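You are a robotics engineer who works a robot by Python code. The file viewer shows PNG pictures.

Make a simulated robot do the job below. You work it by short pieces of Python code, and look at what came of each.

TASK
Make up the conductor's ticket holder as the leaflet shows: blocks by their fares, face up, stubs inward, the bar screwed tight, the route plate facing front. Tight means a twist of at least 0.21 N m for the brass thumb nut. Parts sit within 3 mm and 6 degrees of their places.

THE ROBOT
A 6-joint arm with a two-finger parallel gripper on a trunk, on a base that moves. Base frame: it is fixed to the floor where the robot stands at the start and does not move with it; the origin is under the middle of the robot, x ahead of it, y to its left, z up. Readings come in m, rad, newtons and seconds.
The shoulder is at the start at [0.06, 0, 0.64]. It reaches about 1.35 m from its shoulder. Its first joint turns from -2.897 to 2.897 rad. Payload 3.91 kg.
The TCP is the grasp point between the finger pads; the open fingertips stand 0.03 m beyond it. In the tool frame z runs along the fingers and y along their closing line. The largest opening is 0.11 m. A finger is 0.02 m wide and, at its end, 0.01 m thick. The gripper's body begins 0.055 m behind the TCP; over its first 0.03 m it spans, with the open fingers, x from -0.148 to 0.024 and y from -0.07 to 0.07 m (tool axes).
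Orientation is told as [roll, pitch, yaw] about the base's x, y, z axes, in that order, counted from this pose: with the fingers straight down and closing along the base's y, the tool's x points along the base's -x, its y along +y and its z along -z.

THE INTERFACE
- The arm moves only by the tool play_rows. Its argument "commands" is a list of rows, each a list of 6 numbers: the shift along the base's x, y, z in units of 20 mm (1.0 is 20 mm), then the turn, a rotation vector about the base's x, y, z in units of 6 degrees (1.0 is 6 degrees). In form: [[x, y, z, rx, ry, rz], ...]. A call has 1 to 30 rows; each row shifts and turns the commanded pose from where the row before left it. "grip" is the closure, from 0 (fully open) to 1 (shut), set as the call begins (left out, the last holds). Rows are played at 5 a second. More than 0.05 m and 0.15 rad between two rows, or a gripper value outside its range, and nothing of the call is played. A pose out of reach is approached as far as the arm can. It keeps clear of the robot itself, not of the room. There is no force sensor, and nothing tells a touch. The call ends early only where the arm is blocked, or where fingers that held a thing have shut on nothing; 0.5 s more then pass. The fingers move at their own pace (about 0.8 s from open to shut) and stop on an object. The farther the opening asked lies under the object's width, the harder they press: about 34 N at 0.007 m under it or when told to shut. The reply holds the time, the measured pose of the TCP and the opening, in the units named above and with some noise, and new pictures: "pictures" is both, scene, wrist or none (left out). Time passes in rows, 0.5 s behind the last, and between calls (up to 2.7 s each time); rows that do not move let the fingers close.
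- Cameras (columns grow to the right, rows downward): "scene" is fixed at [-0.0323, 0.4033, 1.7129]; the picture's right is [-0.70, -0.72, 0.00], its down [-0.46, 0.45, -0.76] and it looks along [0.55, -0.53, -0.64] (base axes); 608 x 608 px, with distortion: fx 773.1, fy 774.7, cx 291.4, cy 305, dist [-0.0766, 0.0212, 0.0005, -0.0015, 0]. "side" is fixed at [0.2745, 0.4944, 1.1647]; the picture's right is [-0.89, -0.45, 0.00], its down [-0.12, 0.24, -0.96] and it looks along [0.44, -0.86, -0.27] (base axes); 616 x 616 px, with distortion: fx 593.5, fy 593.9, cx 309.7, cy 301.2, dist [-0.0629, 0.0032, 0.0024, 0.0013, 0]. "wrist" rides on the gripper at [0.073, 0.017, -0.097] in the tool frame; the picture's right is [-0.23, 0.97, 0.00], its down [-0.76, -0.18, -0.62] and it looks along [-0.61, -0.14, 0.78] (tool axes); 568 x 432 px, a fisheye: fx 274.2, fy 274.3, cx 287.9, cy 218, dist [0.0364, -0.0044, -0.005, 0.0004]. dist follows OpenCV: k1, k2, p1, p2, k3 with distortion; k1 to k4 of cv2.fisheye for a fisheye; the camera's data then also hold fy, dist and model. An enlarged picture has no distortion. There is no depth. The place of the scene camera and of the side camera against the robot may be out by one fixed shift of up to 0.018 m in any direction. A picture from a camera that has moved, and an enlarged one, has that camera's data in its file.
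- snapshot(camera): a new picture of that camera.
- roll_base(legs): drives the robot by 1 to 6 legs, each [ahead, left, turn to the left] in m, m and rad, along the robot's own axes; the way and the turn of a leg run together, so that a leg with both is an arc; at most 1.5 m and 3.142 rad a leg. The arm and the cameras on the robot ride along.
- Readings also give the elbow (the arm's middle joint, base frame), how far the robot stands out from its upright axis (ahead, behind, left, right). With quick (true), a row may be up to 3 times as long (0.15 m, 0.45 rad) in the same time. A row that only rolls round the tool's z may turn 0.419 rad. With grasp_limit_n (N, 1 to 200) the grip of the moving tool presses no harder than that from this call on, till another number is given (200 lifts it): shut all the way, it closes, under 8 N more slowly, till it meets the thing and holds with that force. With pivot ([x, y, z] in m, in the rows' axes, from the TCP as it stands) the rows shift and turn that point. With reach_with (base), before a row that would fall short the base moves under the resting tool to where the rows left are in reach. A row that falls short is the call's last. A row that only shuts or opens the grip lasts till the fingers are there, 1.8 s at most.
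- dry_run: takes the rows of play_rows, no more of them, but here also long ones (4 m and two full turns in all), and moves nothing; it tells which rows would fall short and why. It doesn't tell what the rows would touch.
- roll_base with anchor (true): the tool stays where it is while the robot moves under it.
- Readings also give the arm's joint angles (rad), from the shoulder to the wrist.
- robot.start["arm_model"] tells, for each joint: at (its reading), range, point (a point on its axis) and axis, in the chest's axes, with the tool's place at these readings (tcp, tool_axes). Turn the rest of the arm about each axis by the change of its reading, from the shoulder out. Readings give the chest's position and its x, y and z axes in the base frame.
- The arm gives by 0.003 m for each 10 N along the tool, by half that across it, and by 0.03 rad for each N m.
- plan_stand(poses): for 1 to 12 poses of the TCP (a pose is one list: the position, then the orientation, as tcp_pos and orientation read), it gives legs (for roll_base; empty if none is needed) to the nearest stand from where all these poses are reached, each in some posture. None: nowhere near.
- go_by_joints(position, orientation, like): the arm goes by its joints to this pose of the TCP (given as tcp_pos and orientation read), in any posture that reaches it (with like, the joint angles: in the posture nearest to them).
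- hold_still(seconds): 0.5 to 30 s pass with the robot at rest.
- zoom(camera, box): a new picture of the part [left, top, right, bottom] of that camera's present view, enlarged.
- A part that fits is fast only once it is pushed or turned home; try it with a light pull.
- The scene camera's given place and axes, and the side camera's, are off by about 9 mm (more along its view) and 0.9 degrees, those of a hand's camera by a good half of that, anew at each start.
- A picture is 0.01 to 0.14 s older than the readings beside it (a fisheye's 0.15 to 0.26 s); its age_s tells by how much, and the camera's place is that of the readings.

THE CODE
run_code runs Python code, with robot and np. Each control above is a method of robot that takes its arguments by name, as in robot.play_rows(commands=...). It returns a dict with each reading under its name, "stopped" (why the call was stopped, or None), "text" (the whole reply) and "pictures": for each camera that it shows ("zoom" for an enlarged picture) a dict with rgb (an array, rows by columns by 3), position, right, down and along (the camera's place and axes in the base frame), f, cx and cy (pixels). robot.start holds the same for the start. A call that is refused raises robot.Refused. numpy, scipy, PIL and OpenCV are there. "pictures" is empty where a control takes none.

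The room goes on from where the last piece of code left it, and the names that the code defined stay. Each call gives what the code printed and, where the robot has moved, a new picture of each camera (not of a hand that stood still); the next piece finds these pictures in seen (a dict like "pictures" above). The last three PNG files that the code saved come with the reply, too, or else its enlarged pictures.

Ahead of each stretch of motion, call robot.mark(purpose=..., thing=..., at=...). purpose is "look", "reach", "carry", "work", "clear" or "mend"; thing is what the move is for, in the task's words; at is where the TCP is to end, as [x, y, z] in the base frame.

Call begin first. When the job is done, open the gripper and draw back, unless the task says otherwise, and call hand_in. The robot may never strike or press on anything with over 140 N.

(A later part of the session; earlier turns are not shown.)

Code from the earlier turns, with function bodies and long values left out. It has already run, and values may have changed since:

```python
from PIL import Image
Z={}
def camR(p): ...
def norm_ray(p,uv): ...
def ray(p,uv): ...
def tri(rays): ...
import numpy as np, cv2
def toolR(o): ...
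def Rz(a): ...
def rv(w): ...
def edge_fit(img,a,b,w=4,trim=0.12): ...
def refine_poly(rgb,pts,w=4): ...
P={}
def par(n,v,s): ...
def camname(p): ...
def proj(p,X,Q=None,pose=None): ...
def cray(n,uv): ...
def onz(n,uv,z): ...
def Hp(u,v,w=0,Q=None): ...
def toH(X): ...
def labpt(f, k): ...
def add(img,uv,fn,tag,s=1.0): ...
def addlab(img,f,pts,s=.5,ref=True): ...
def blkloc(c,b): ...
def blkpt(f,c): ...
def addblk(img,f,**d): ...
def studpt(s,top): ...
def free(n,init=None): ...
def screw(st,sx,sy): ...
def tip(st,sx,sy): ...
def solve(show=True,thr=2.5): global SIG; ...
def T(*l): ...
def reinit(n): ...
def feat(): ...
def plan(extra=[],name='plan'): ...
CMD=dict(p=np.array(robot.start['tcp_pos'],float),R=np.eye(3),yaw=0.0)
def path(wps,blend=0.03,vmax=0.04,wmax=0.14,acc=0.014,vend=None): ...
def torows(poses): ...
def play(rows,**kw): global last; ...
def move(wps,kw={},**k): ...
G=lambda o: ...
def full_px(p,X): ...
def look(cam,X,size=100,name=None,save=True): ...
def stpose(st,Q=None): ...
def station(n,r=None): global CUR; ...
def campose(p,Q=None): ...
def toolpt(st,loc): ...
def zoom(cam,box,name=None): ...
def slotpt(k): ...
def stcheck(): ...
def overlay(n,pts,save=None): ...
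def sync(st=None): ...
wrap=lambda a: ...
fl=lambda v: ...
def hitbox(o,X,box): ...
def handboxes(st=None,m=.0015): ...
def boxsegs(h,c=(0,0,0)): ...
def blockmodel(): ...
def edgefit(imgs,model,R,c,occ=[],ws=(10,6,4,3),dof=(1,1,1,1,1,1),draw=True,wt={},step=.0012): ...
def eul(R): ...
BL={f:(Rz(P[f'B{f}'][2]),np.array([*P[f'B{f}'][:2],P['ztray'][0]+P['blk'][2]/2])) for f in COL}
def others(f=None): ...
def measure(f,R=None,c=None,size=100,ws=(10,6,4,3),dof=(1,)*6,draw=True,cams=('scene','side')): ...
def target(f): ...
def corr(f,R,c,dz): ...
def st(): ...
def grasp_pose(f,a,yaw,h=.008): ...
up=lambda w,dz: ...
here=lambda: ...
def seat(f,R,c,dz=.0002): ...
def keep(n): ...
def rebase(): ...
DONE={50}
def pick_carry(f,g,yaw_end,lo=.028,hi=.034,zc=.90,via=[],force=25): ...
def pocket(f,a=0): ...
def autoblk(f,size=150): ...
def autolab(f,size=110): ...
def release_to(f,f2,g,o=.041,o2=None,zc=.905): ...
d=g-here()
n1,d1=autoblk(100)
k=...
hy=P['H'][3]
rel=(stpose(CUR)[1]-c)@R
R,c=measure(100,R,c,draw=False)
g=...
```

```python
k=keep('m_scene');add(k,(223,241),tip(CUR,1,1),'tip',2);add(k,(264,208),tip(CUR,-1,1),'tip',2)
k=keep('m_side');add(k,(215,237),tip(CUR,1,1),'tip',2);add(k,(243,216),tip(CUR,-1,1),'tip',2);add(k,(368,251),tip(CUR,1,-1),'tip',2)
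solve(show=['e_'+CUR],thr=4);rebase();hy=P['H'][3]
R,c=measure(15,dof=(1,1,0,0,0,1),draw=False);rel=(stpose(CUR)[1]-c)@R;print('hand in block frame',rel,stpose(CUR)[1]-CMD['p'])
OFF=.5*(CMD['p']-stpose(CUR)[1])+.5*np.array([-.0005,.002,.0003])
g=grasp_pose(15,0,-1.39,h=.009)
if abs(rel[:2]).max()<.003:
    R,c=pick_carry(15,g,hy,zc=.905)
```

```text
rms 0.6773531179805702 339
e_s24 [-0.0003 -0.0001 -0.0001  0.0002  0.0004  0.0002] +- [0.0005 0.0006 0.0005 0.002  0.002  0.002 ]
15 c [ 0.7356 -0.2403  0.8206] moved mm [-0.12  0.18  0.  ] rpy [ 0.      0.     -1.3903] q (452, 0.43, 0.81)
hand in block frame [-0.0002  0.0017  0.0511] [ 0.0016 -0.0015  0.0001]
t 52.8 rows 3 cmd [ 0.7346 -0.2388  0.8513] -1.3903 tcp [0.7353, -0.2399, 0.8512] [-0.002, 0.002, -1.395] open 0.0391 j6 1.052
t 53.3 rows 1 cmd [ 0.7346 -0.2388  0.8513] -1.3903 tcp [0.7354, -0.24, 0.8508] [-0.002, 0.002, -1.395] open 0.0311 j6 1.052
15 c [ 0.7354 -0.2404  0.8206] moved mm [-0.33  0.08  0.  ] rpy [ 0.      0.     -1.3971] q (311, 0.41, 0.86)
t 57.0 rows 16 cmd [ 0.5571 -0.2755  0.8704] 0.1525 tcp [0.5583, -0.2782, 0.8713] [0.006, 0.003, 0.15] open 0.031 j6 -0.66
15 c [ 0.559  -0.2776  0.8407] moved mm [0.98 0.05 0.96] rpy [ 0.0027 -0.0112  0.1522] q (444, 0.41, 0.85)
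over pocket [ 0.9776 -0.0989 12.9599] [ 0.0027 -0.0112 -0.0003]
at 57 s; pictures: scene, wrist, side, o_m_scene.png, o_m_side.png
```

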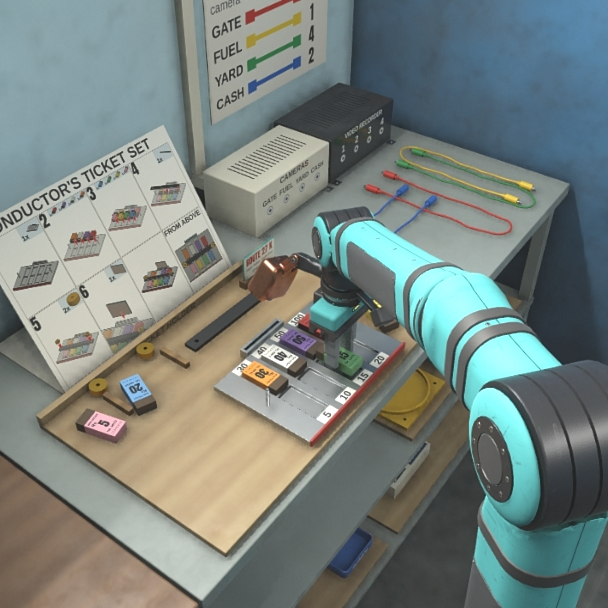

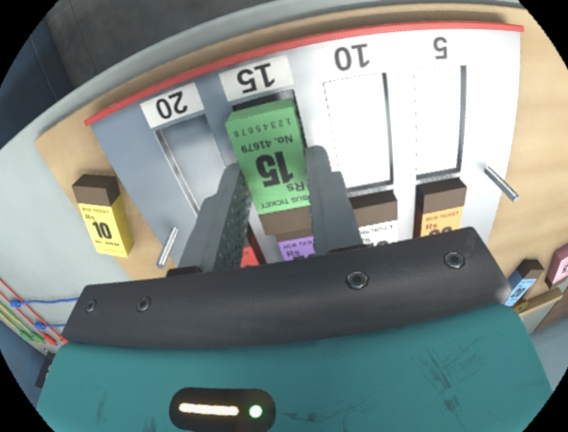

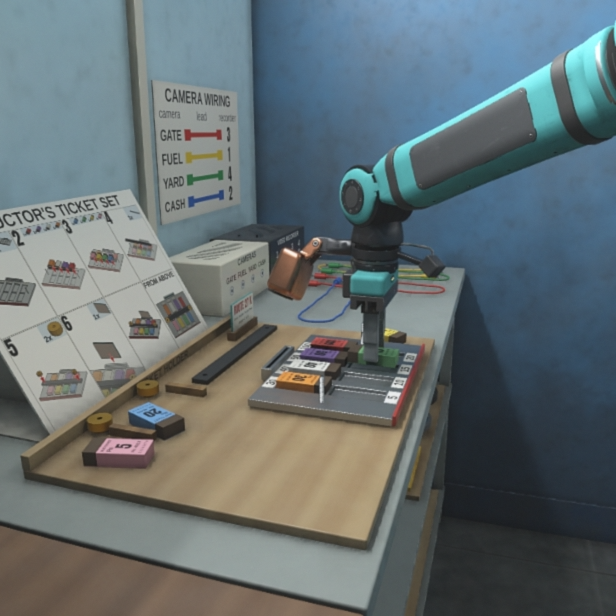

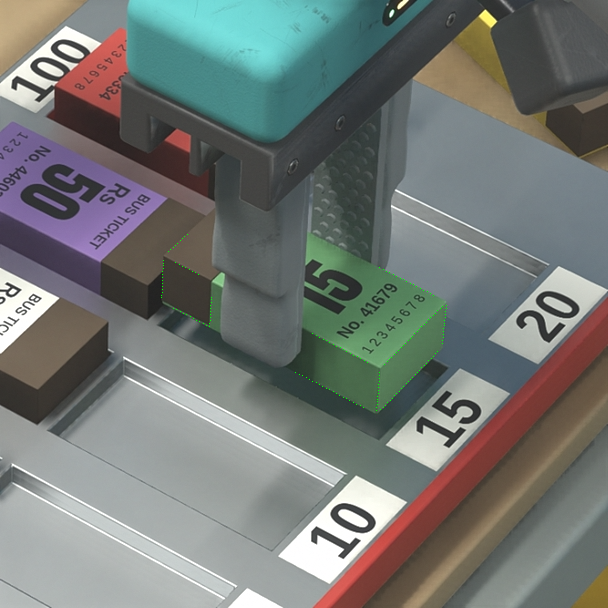

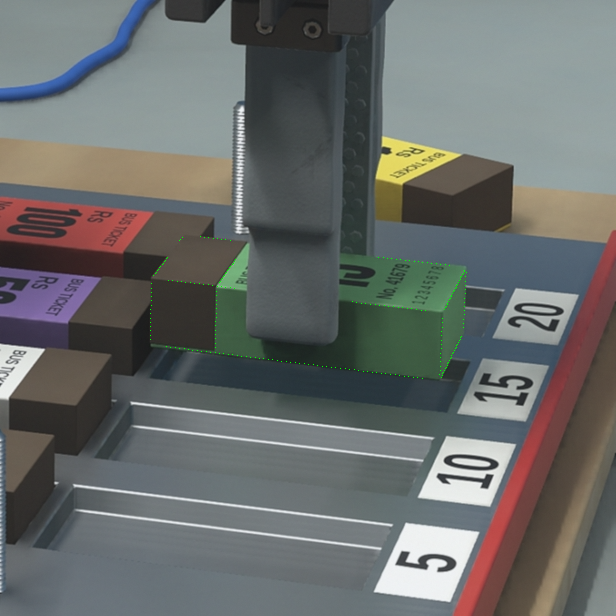

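```python
R,c=measure(15,R,c,draw=False)
if seat(15,R,c):
    DONE.add(15)
    OFF=np.array([-.0007,.002,.0003])
    g=grasp_pose(5,-.003,.42,h=.0085)
    release_to(15,5,g,o=.043,zc=.915)
    print('hand in block frame',(stpose(CUR)[1]-BL[5][1])@BL[5][0])
```

```text
15 c [ 0.559  -0.2776  0.8407] moved mm [-0.   -0.02 -0.03] rpy [ 0.0029 -0.0116  0.1519] q (444, 0.4, 0.86)
t 58.2 rows 4 cmd [ 0.5561 -0.2756  0.8576] 0.153 tcp [0.5572, -0.2782, 0.8585] [0.001, 0.001, 0.145] open 0.031 j6 -0.66
15 c [ 0.558  -0.278   0.8276] moved mm [-0.08 -0.39 -0.09] rpy [0.     0.     0.1399] q (262, 0.62, 0.76)
seat [-0.1409 -0.3731 -0.0852] [ 0.      0.     -0.0126]
t 58.7 rows 1 cmd [ 0.5561 -0.2756  0.8576] 0.153 tcp [0.5573, -0.2783, 0.858] [0.003, 0.003, 0.145] open 0.0429 j6 -0.658
t 63.0 rows 15 cmd [0.7186 0.0755 0.871 ] 0.4135 tcp [0.7209, 0.0728, 0.8692] [-0.002, -0.001, 0.406] open 0.0429 j6 -0.297
15 c [ 0.5563 -0.2752  0.8303] moved mm [-1.78  2.47  2.58] rpy [-0.0879  0.0087  0.1202] q (256, 0.35, 0.74)
placed [-1.3849  2.7078  2.58  ]
5 c [0.7221 0.0747 0.8206] moved mm [-0.01 -0.06  0.  ] rpy [0.     0.     0.4089] q (476, 0.37, 0.83)
hand in block frame [-0.0018 -0.0013  0.0486]
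at 63 s; pictures: scene, wrist, side, o_m_scene.png, o_m_side.png
```

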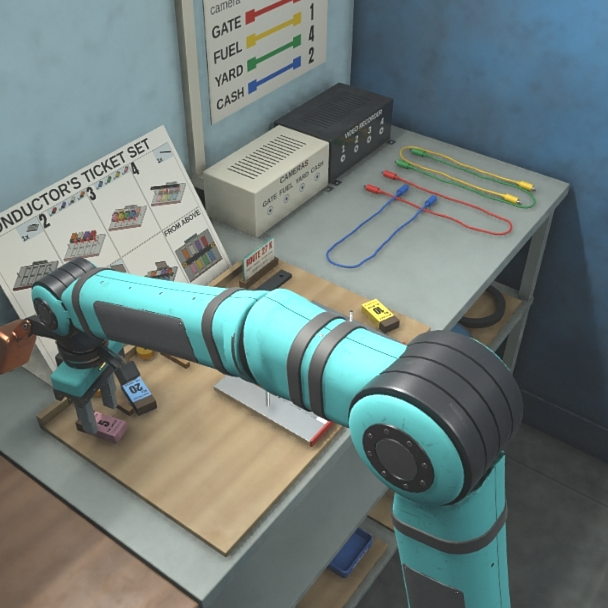

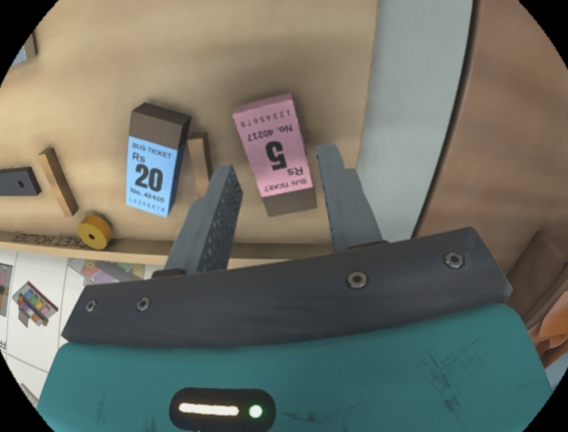

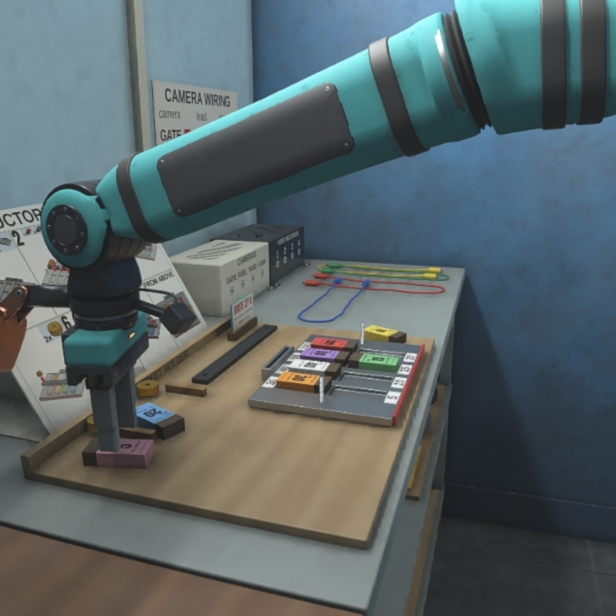

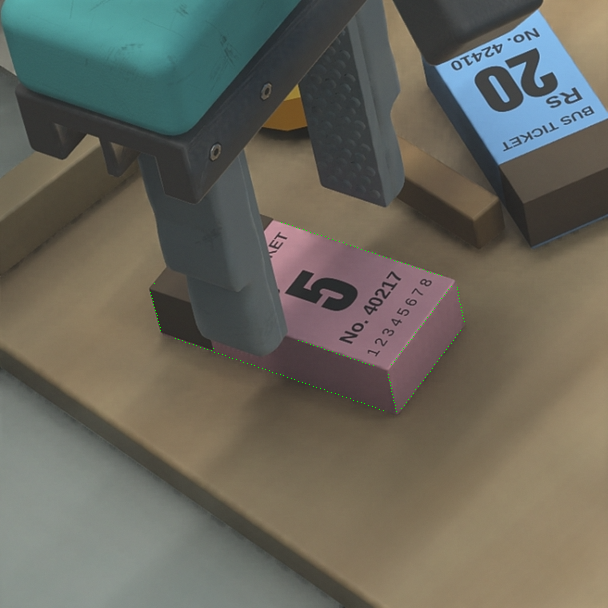

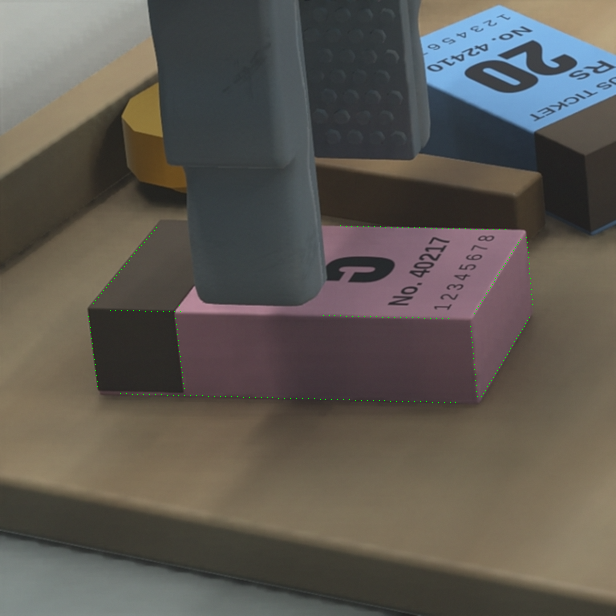

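```python
k=keep('m_scene');add(k,(386,208),tip(CUR,1,-1),'tip',2);add(k,(321,187),tip(CUR,-1,-1),'tip',2)
k=keep('m_side');add(k,(415,160),tip(CUR,1,-1),'tip',3)
solve(show=['e_'+CUR],thr=4);rebase();hy=P['H'][3]
measure(15,dof=(1,1,0,0,0,1),cams=('side',),draw=False);Image.fromarray(Z['m_side']['rgb']).save('chk.png')
R,c=measure(5,dof=(1,1,0,0,0,1),draw=False);rel=(stpose(CUR)[1]-c)@R;print('hand in block frame',rel,stpose(CUR)[1]-CMD['p'])
OFF=.5*(CMD['p']-stpose(CUR)[1])+.5*np.array([-.001,.002,.0003])
g=grasp_pose(5,-.003,.42,h=.0085)
if abs(rel[1])<.003:
    R,c=pick_carry(5,g,hy,zc=.92)
```

```text
rms 0.6751753136065252 342
e_s28 [-0.0004  0.0003 -0.0001  0.0001  0.0001  0.    ] +- [0.0006 0.0006 0.0006 0.002  0.002  0.002 ]
15 c [ 0.558  -0.2775  0.8278] moved mm [-0.09  0.16  0.  ] rpy [0.     0.     0.1431] q (229, 0.5, 0.85)
5 c [0.7223 0.0745 0.8206] moved mm [-0.02 -0.06  0.  ] rpy [0.     0.     0.4087] q (471, 0.41, 0.82)
hand in block frame [-0.0022 -0.0005  0.0484] [ 0.0019 -0.0024 -0.0019]
t 64.1 rows 3 cmd [0.7181 0.0755 0.8518] 0.413 tcp [0.7179, 0.0718, 0.851] [-0.002, -0.001, 0.406] open 0.0429 j6 -0.295
t 65.4 rows 1 cmd [0.7181 0.0755 0.8518] 0.413 tcp [0.7199, 0.0733, 0.8521] [0.0, 0.0, 0.406] open 0.0309 j6 -0.295
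5 c [0.7232 0.0744 0.8206] moved mm [ 0.86 -0.1   0.  ] rpy [0.     0.     0.4075] q (386, 0.46, 0.81)
t 69.0 rows 13 cmd [ 0.5378 -0.1767  0.8709] 0.1519 tcp [0.5392, -0.1811, 0.8711] [0.003, 0.002, 0.148] open 0.0309 j6 -0.51
5 c [ 0.5433 -0.1788  0.8406] moved mm [0.33 0.04 0.8 ] rpy [-0.0044 -0.0074  0.1559] q (446, 0.48, 0.79)
over pocket [ 0.331  -0.0095 12.8   ] [-0.0044 -0.0074  0.0039]
at 69 s; pictures: scene, wrist, side, chk.png, o_m_scene.png, o_m_side.png
```

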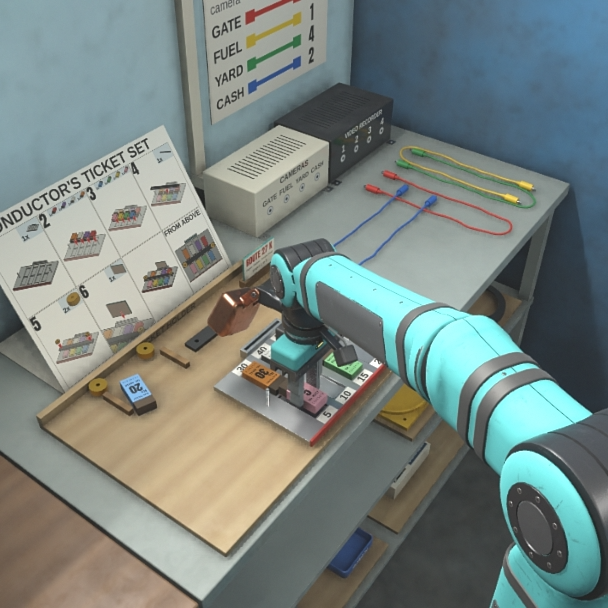

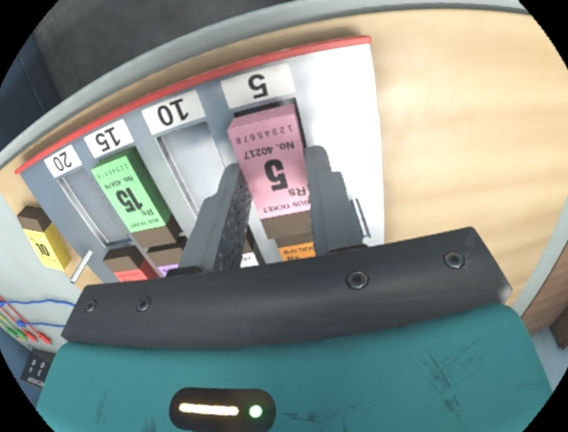

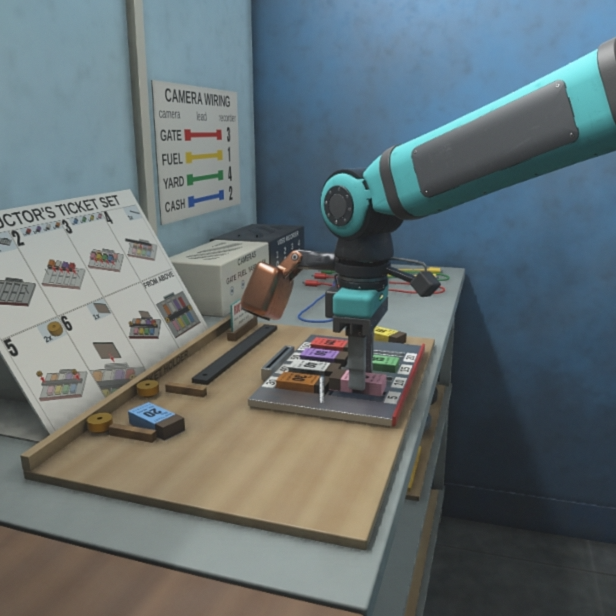

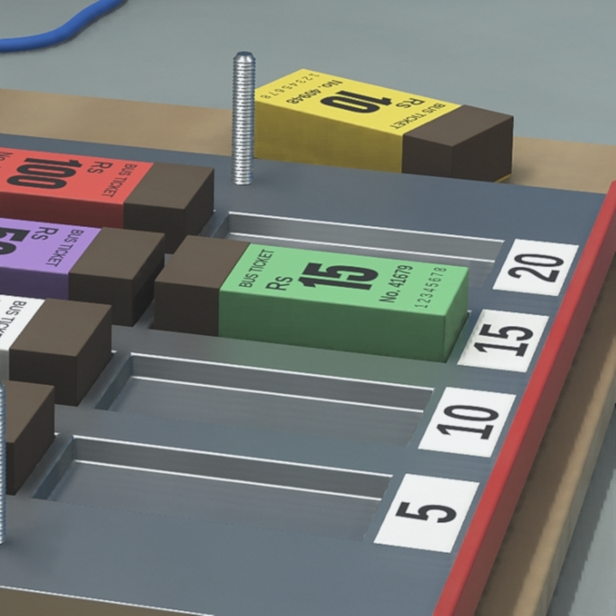

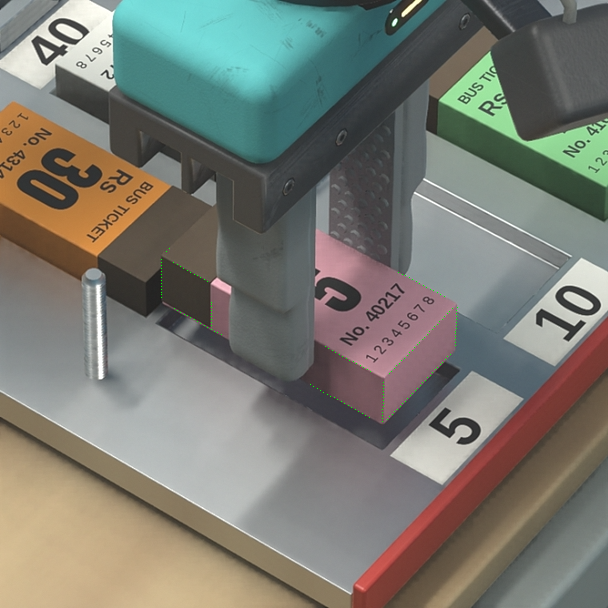

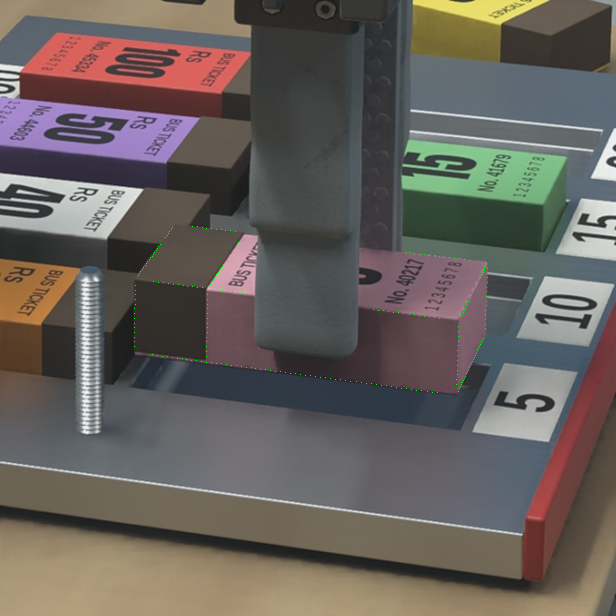

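```python
R,c=measure(5,R,c,draw=False)
OFF=np.array([-.0007,.002,.0006])
g=grasp_pose(20,-.025,2.93,h=.0085);print(g)
d=g-here();txt=robot.dry_run(commands=[[float(v) for v in [*(d[:3]/.02/4),0,0,d[3]/np.radians(6)/4]]]*4)['text'];print(txt)
if 'every row' in txt and seat(5,R,c):
    DONE.add(5)
    release_to(5,20,g,o=.040,zc=.915)
    print('hand in block frame',(stpose(CUR)[1]-BL[20][1])@BL[20][0])
```

```text
5 c [ 0.5434 -0.1788  0.8405] moved mm [ 0.02 -0.03 -0.02] rpy [-0.0041 -0.0077  0.156 ] q (446, 0.5, 0.79)
[ 0.7607 -0.0074  0.8513  2.9335]
every row is in reach
t 70.2 rows 4 cmd [ 0.5374 -0.1767  0.8583] 0.1479 tcp [0.5391, -0.1791, 0.8582] [0.001, 0.002, 0.146] open 0.0309 j6 -0.506
5 c [ 0.5424 -0.1781  0.8282] moved mm [-0.6   0.68  0.44] rpy [0.     0.     0.1504] q (258, 0.49, 0.8)
seat [-0.4895  0.7622  0.445 ] [ 0.      0.     -0.0015]
t 71.0 rows 1 cmd [ 0.5374 -0.1767  0.8583] 0.1479 tcp [0.5393, -0.1788, 0.858] [0.003, 0.004, 0.146] open 0.0403 j6 -0.506
t 76.6 rows 25 cmd [ 0.7607 -0.0074  0.8713] 2.9335 tcp [0.763, -0.0105, 0.8704] [0.004, -0.003, 2.925] open 0.0403 j6 -2.937
5 c [ 0.5426 -0.1781  0.8277] moved mm [-0.36  0.68 -0.07] rpy [-0.0053 -0.0099  0.1539] q (459, 0.28, 0.93)
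placed [-0.2562  0.7242 -0.0664]
20 c [ 0.737  -0.0043  0.8206] moved mm [ 0.16 -0.09  0.  ] rpy [0.     0.     2.9356] q (493, 0.48, 0.74)
hand in block frame [-0.0267  0.0007  0.0498]
at 77 s; pictures: scene, wrist, side, o_m_scene.png, o_m_side.png
```

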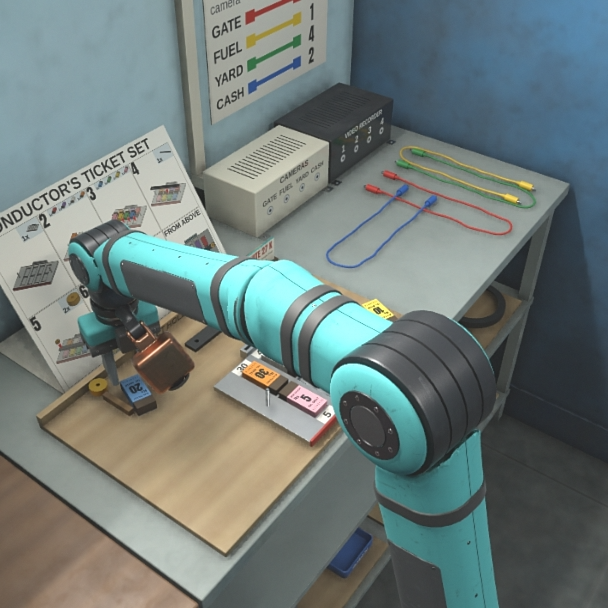

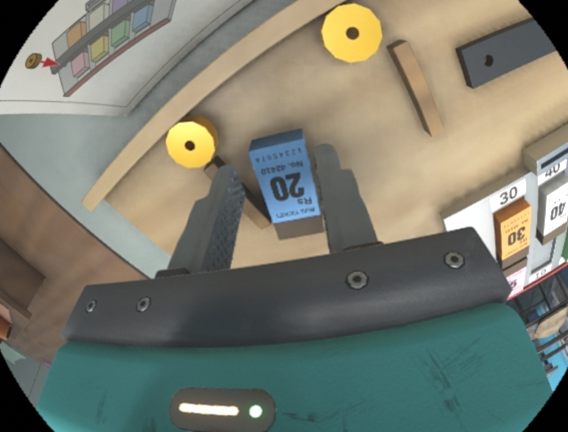

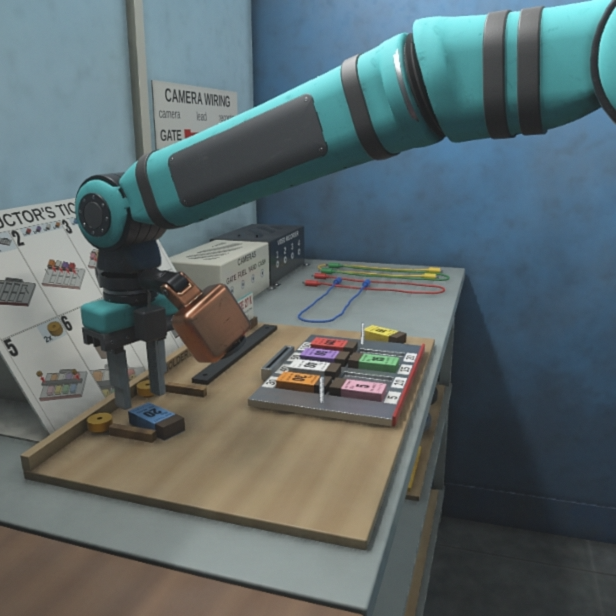

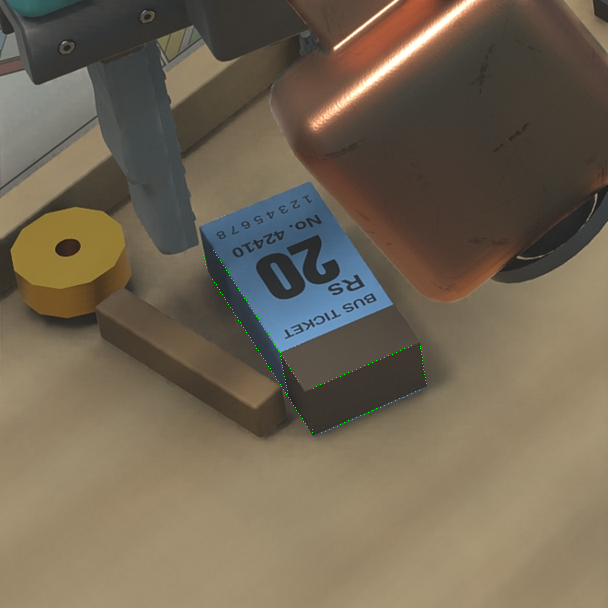

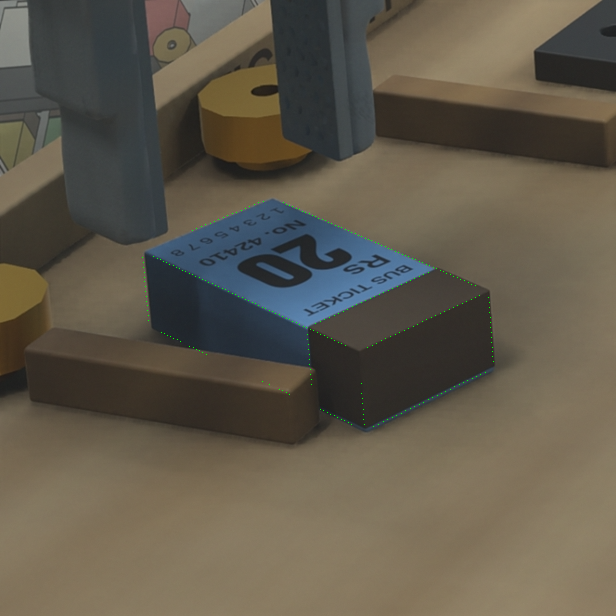

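```python
k=keep('m_scene');add(k,(197,246),tip(CUR,-1,-1),'tip',2)
k=keep('m_side');add(k,(339,161),tip(CUR,-1,1),'tip',2);add(k,(283,137),tip(CUR,1,1),'tip',2);add(k,(167,233),tip(CUR,-1,-1),'tip',2)
solve(show=['e_'+CUR],thr=4)
n1,d1=autoblk(20)
look('wrist',P['nutA'],95,'w_nutA');look('wrist',P['nutB'],95,'w_nutB2');look('wrist',P['holeL'],95,'w_holeL2')
for n,k in(('w_nutA','nutA'),('w_nutB2','nutB'),('w_holeL2','holeL')):print(proj(Z[n],P[k]))
```

```text
rms 0.6728000212074929 346
e_s32 [ 0.0001  0.0008  0.0001 -0.     -0.      0.0002] +- [0.0006 0.0006 0.0005 0.002  0.002  0.002 ]
ws32b20 [[1.1, -10.2], [1.4, -9.9], [0.4, -6.5], [0.3, -6.3]]
[316.2851 315.1133]
[257.4376 273.1801]
[183.6744 460.6774]
at 77 s; pictures: w_nutA.png, w_nutB2.png, w_holeL2.png
```

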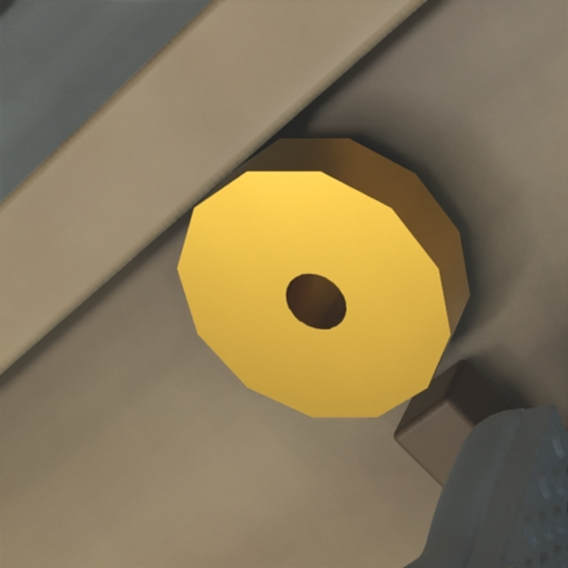

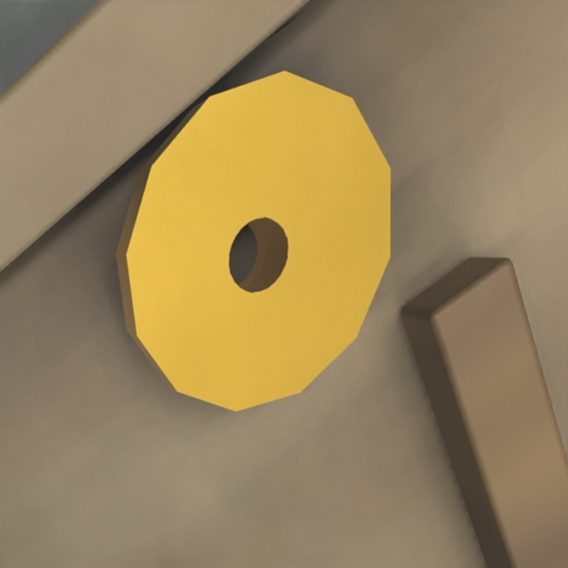

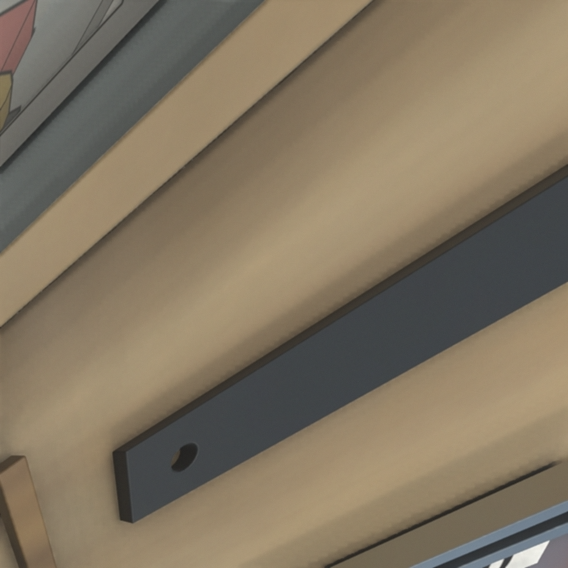

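```python
for k,v in d1.items():add(n1,v,blkpt(20,k),'B20'+k,1.5)
qa=refine_poly(Z['w_nutA']['rgb'],[(247,171),(321,171),(392,208),(439,269),(451,335),(428,389),(377,417),(311,417),(246,387),(196,333),(177,269),(194,208)])
qb=refine_poly(Z['w_nutB2']['rgb'],[(285,71),(352,98),(391,169),(391,258),(357,338),(301,393),(236,411),(178,392),(137,336),(127,254),(152,167),(210,97)])
add('w_nutA',(316,301),free('nutA'),'nutA',2);add('w_nutB2',(258.5,255),free('nutB'),'nutB',2);add('w_holeL2',(184,457),free('holeL'),'holeL',1.5)
solve(show=['H','e_'+CUR,'nutA','nutB','holeL','holeR','ztray','stud'],thr=3);rebase();hy=P['H'][3]
NUT={}
for n,q,k in(('w_nutA',qa,'nutA'),('w_nutB2',qb,'nutB')):
    X=np.array([onz(n,u,P[k][2]) for u in q]);cc=X.mean(0);d=X-cc;a=np.angle(np.exp(12j*np.arctan2(d[:,1],d[:,0])).mean())/12
    print(k,cc,np.linalg.norm(d,axis=1).mean(),'vertex angle',a);NUT[k]=a
print('hole',np.linalg.norm(onz('w_nutB2',(229,258),P['nutB'][2])-onz('w_nutB2',(288,251),P['nutB'][2])))
print('barhole',np.linalg.norm(onz('b_sd1',(403.5,296),P['holeL'][2])-onz('b_sd1',(436.5,296),P['holeL'][2])),'stud',np.linalg.norm(onz('h_sd1',(465,429),P['H'][2])-onz('h_sd1',(489,429),P['H'][2])))
R,c=measure(20,dof=(1,1,0,0,0,1),draw=False);rel=(stpose(CUR)[1]-c)@R;print('hand in block frame',rel,stpose(CUR)[1]-CMD['p'])
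OFF=.5*(CMD['p']-stpose(CUR)[1])+.5*np.array([-.001,.0023,.0006])
g=grasp_pose(20,-.025,2.93,h=.0085)
if abs(rel[1])<.0025:
    R,c=pick_carry(20,g,hy,zc=.92)
```

```text
rms 0.6705000681059008 353
  out g_side2 scr [ 2.381  -2.3068]
H [ 0.592  -0.2475  0.8248  0.1512] +- [0.0003 0.0003 0.0006 0.0013]
e_s32 [-0.0006  0.0014  0.0006 -0.0003 -0.0002 -0.0001] +- [0.0004 0.0005 0.0003 0.0018 0.0019 0.0016]
nutA [0.7933 0.0321 0.8275] +- [0.0005 0.0005 0.0006]
nutB [ 0.8095 -0.0724  0.8275] +- [0.0004 0.0005 0.0006]
holeL [ 0.771  -0.1511  0.8193] +- [0.0005 0.0005 0.0007]
holeR [ 0.8009 -0.3793  0.8193] +- [0.0007 0.0009 0.0008]
ztray [0.8121] +- [0.0006]
stud [0.1152 0.0355] +- [0.0002 0.0002]
nutA [0.7933 0.0322 0.8275] 0.014978325531572642 vertex angle -0.18954320979698083
nutB [ 0.8096 -0.0722  0.8275] 0.015004719805266383 vertex angle 0.06876068647422075
hole 0.006613173472165614
barhole 0.008142088398746439 stud 0.00514830808289323
20 c [ 0.7373 -0.0047  0.8205] moved mm [ 0.15 -0.09  0.  ] rpy [0.     0.     2.9349] q (495, 0.49, 0.73)
hand in block frame [-0.0255 -0.0009  0.0505] [ 0.0018 -0.0017 -0.0003]
t 77.6 rows 3 cmd [ 0.7603 -0.0078  0.851 ] 2.9323 tcp [0.7632, -0.0095, 0.8505] [0.004, -0.003, 2.925] open 0.0403 j6 -2.937
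t 78.7 rows 1 cmd [ 0.7603 -0.0078  0.851 ] 2.9323 tcp [0.763, -0.0098, 0.8501] [0.001, -0.004, 2.926] open 0.0306 j6 -2.941
20 c [ 0.7376 -0.005   0.8205] moved mm [ 0.42 -0.38  0.  ] rpy [0.     0.     2.9275] q (334, 0.34, 0.74)
t 84.2 rows 25 cmd [ 0.5403 -0.3292  0.8701] 0.1512 tcp [0.5409, -0.3331, 0.8704] [-0.003, 0.006, 0.148] open 0.0306 j6 -0.754
20 c [ 0.5669 -0.329   0.8403] moved mm [ 1.07 -1.78  0.67] rpy [-0.0083 -0.006   0.1483] q (402, 0.29, 0.84)
over pocket [ 0.7855 -1.9201 12.6713] [-0.0083 -0.006  -0.0029]
at 84 s; pictures: scene, wrist, side, o_m_scene.png, o_m_side.png
```

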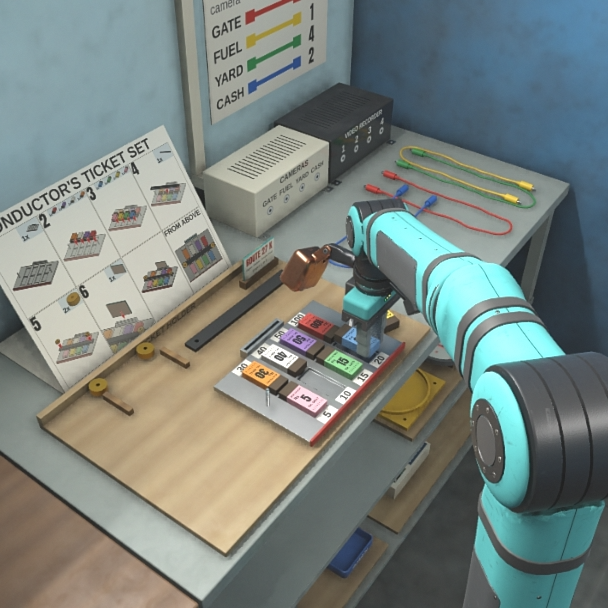

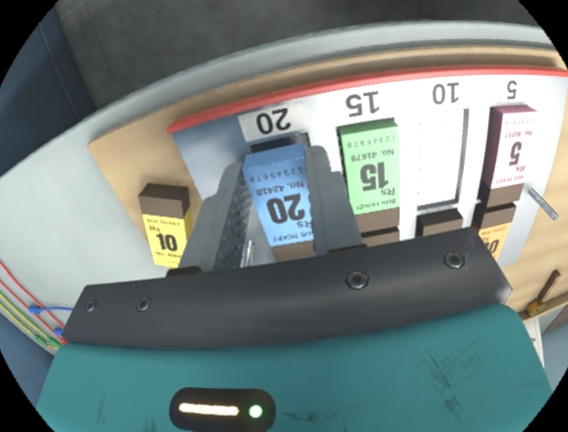

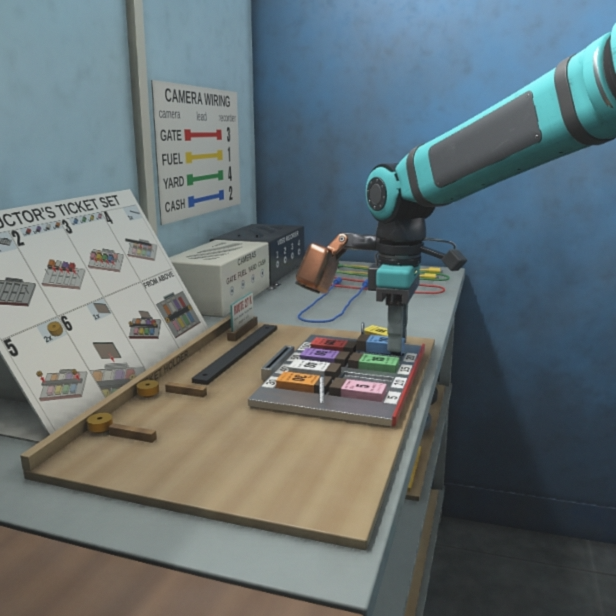

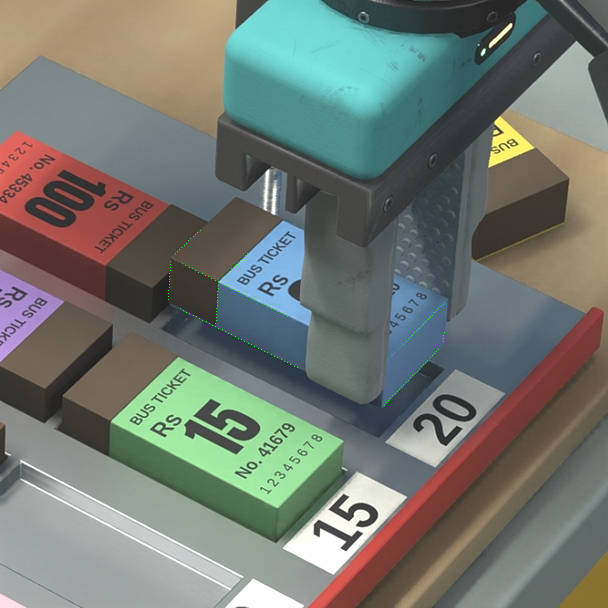

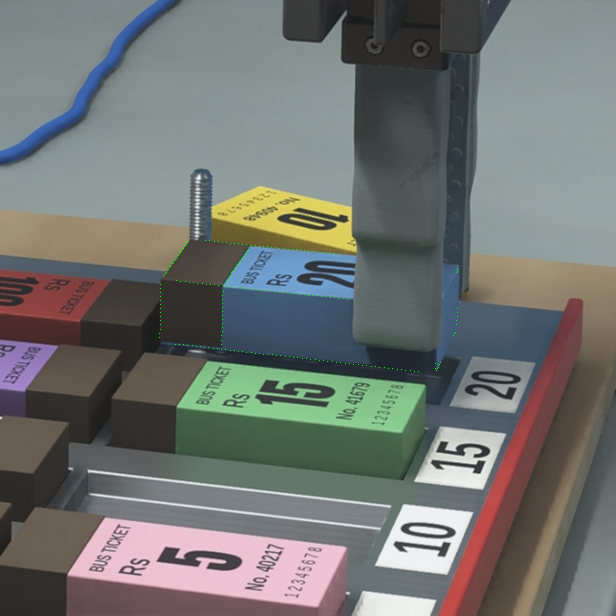

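```python
R,c=measure(20,R,c,draw=False)
if seat(20,R,c+[0,.0006,0]):
    DONE.add(20)
    OFF=np.array([-.001,.0023,.0002])
    g=grasp_pose(10,0,-.22,h=.0085)
    release_to(20,10,g,o=.041,zc=.91)
    print('hand in block frame',(stpose(CUR)[1]-BL[10][1])@BL[10][0])
```

```text
20 c [ 0.5669 -0.329   0.8403] moved mm [ 0.02 -0.01 -0.01] rpy [-0.0081 -0.0055  0.1461] q (397, 0.26, 0.9)
t 85.3 rows 4 cmd [ 0.5392 -0.3281  0.8577] 0.1563 tcp [0.5397, -0.3328, 0.8581] [-0.003, 0.006, 0.15] open 0.0306 j6 -0.754
20 c [ 0.5664 -0.3278  0.8277] moved mm [ 0.54 -0.57  0.05] rpy [0.     0.     0.1456] q (233, 0.27, 0.91)
seat [ 0.4521 -0.6426  0.0519] [ 0.      0.     -0.0056]
t 85.9 rows 1 cmd [ 0.5392 -0.3281  0.8577] 0.1563 tcp [0.5413, -0.3326, 0.8573] [-0.001, 0.004, 0.15] open 0.0411 j6 -0.756
t 88.1 rows 8 cmd [ 0.5933 -0.4212  0.8708] -0.2247 tcp [0.5951, -0.4243, 0.8693] [0.0, -0.001, -0.23] open 0.0411 j6 -0.443
20 c [ 0.5663 -0.3279  0.8275] moved mm [ 0.47 -0.71 -0.15] rpy [-0.0071 -0.0091  0.153 ] q (450, 0.27, 0.95)
placed [ 0.3592 -0.7713 -0.1522]
10 c [ 0.5946 -0.4234  0.8205] moved mm [0.31 0.07 0.  ] rpy [0.     0.     2.9228] q (444, 0.46, 0.87)
hand in block frame [-0.0007  0.0007  0.0488]
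at 88 s; pictures: scene, wrist, side, o_m_scene.png, o_m_side.png
```

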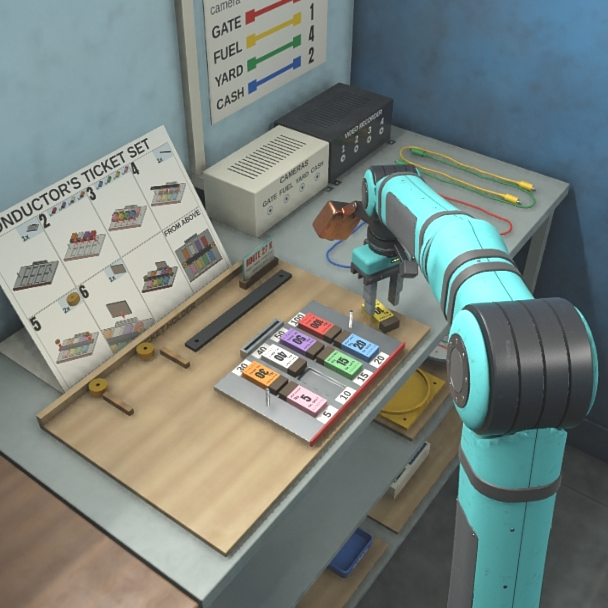

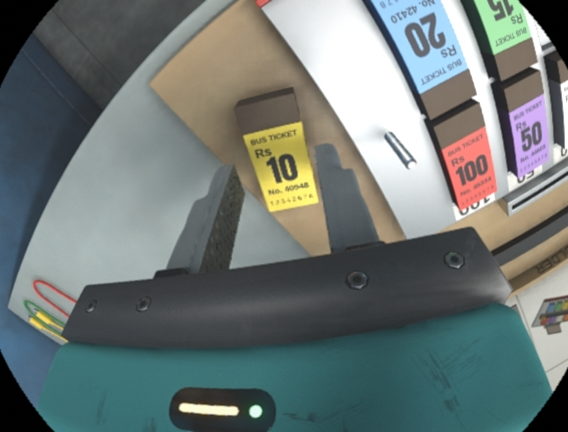

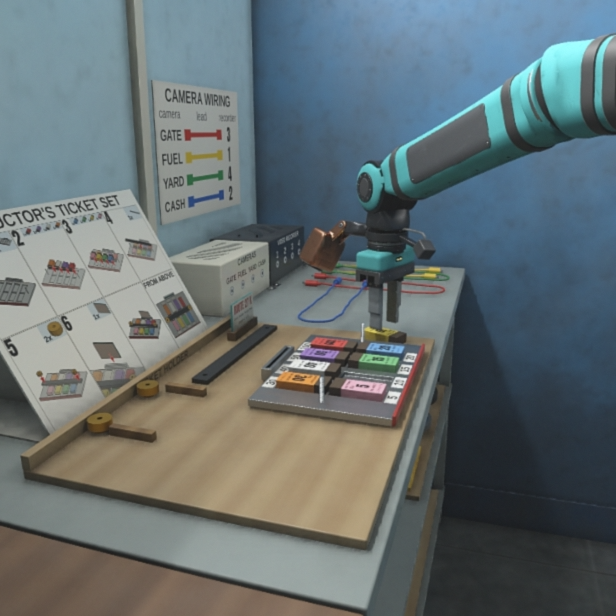

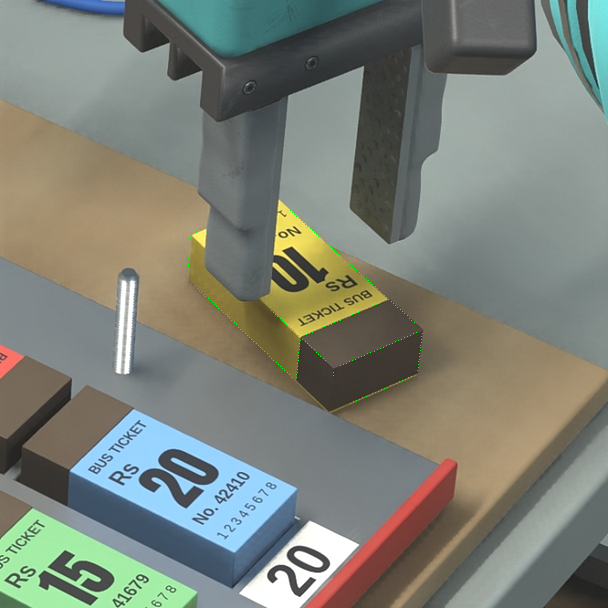

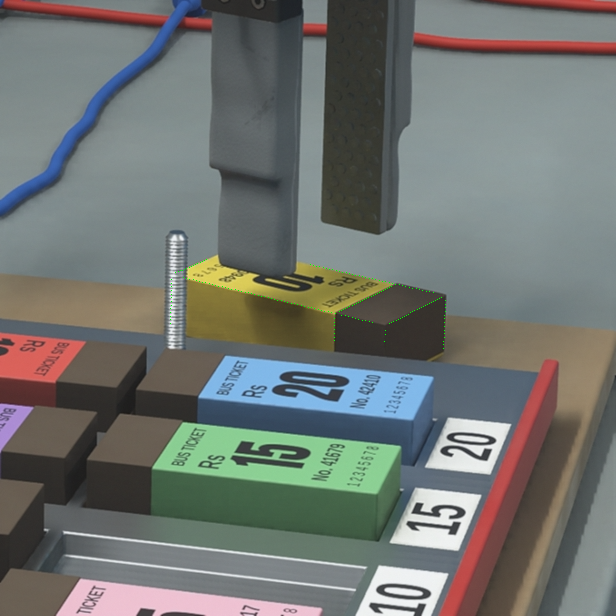

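```python
k=keep('m_scene');add(k,(389,244),tip(CUR,1,-1),'tip',2);add(k,(350,208),tip(CUR,-1,-1),'tip',2)
k=keep('m_side');add(k,(382,234),tip(CUR,1,-1),'tip',2);add(k,(321,221),tip(CUR,-1,-1),'tip',2)
solve(show=['e_'+CUR],thr=4);rebase();hy=P['H'][3]
R,c=measure(10,dof=(1,1,0,0,0,1),draw=False);rel=(stpose(CUR)[1]-c)@R;print('hand in block frame',rel,stpose(CUR)[1]-CMD['p'])
OFF=.5*(CMD['p']-stpose(CUR)[1])+.5*np.array([-.001,.0025,.0004])
g=grasp_pose(10,0,-.22,h=.0085)
if abs(rel[1])<.0025:
    R,c=pick_carry(10,g,hy-np.pi,zc=.922)
```

```text
rms 0.668202153354595 357
e_s36 [-0.0003 -0.0003  0.0005 -0.0001  0.0001 -0.    ] +- [0.0005 0.0006 0.0005 0.002  0.002  0.002 ]
10 c [ 0.5946 -0.4234  0.8205] moved mm [0.25 0.08 0.  ] rpy [0.     0.     2.9238] q (445, 0.32, 0.89)
hand in block frame [-0.0004  0.0011  0.0494] [ 0.0015 -0.0034 -0.001 ]
t 89.1 rows 3 cmd [ 0.5931 -0.4205  0.8512] -0.2247 tcp [0.5941, -0.4244, 0.8502] [0.0, -0.001, -0.228] open 0.0411 j6 -0.443
t 90.2 rows 1 cmd [ 0.5931 -0.4205  0.8512] -0.2247 tcp [0.5944, -0.4247, 0.8497] [0.002, 0.001, -0.228] open 0.0309 j6 -0.445
10 c [ 0.5946 -0.4245  0.8205] moved mm [ 0.26 -1.03  0.  ] rpy [0.     0.     2.9203] q (326, 0.5, 0.85)
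t 95.8 rows 25 cmd [ 0.5502 -0.2263  0.8703] -2.9903 tcp [0.5515, -0.2289, 0.8702] [-0.003, -0.004, -2.993] open 0.0309 j6 2.555
10 c [ 0.5513 -0.2295  0.8403] moved mm [ 0.49 -1.19  0.72] rpy [-0.004  -0.0024  0.149 ] q (416, 0.48, 0.85)
over pocket [ 0.3016 -1.2494 12.7159] [-0.004  -0.0024 -0.0023]
at 96 s; pictures: scene, wrist, side, o_m_scene.png, o_m_side.png
```

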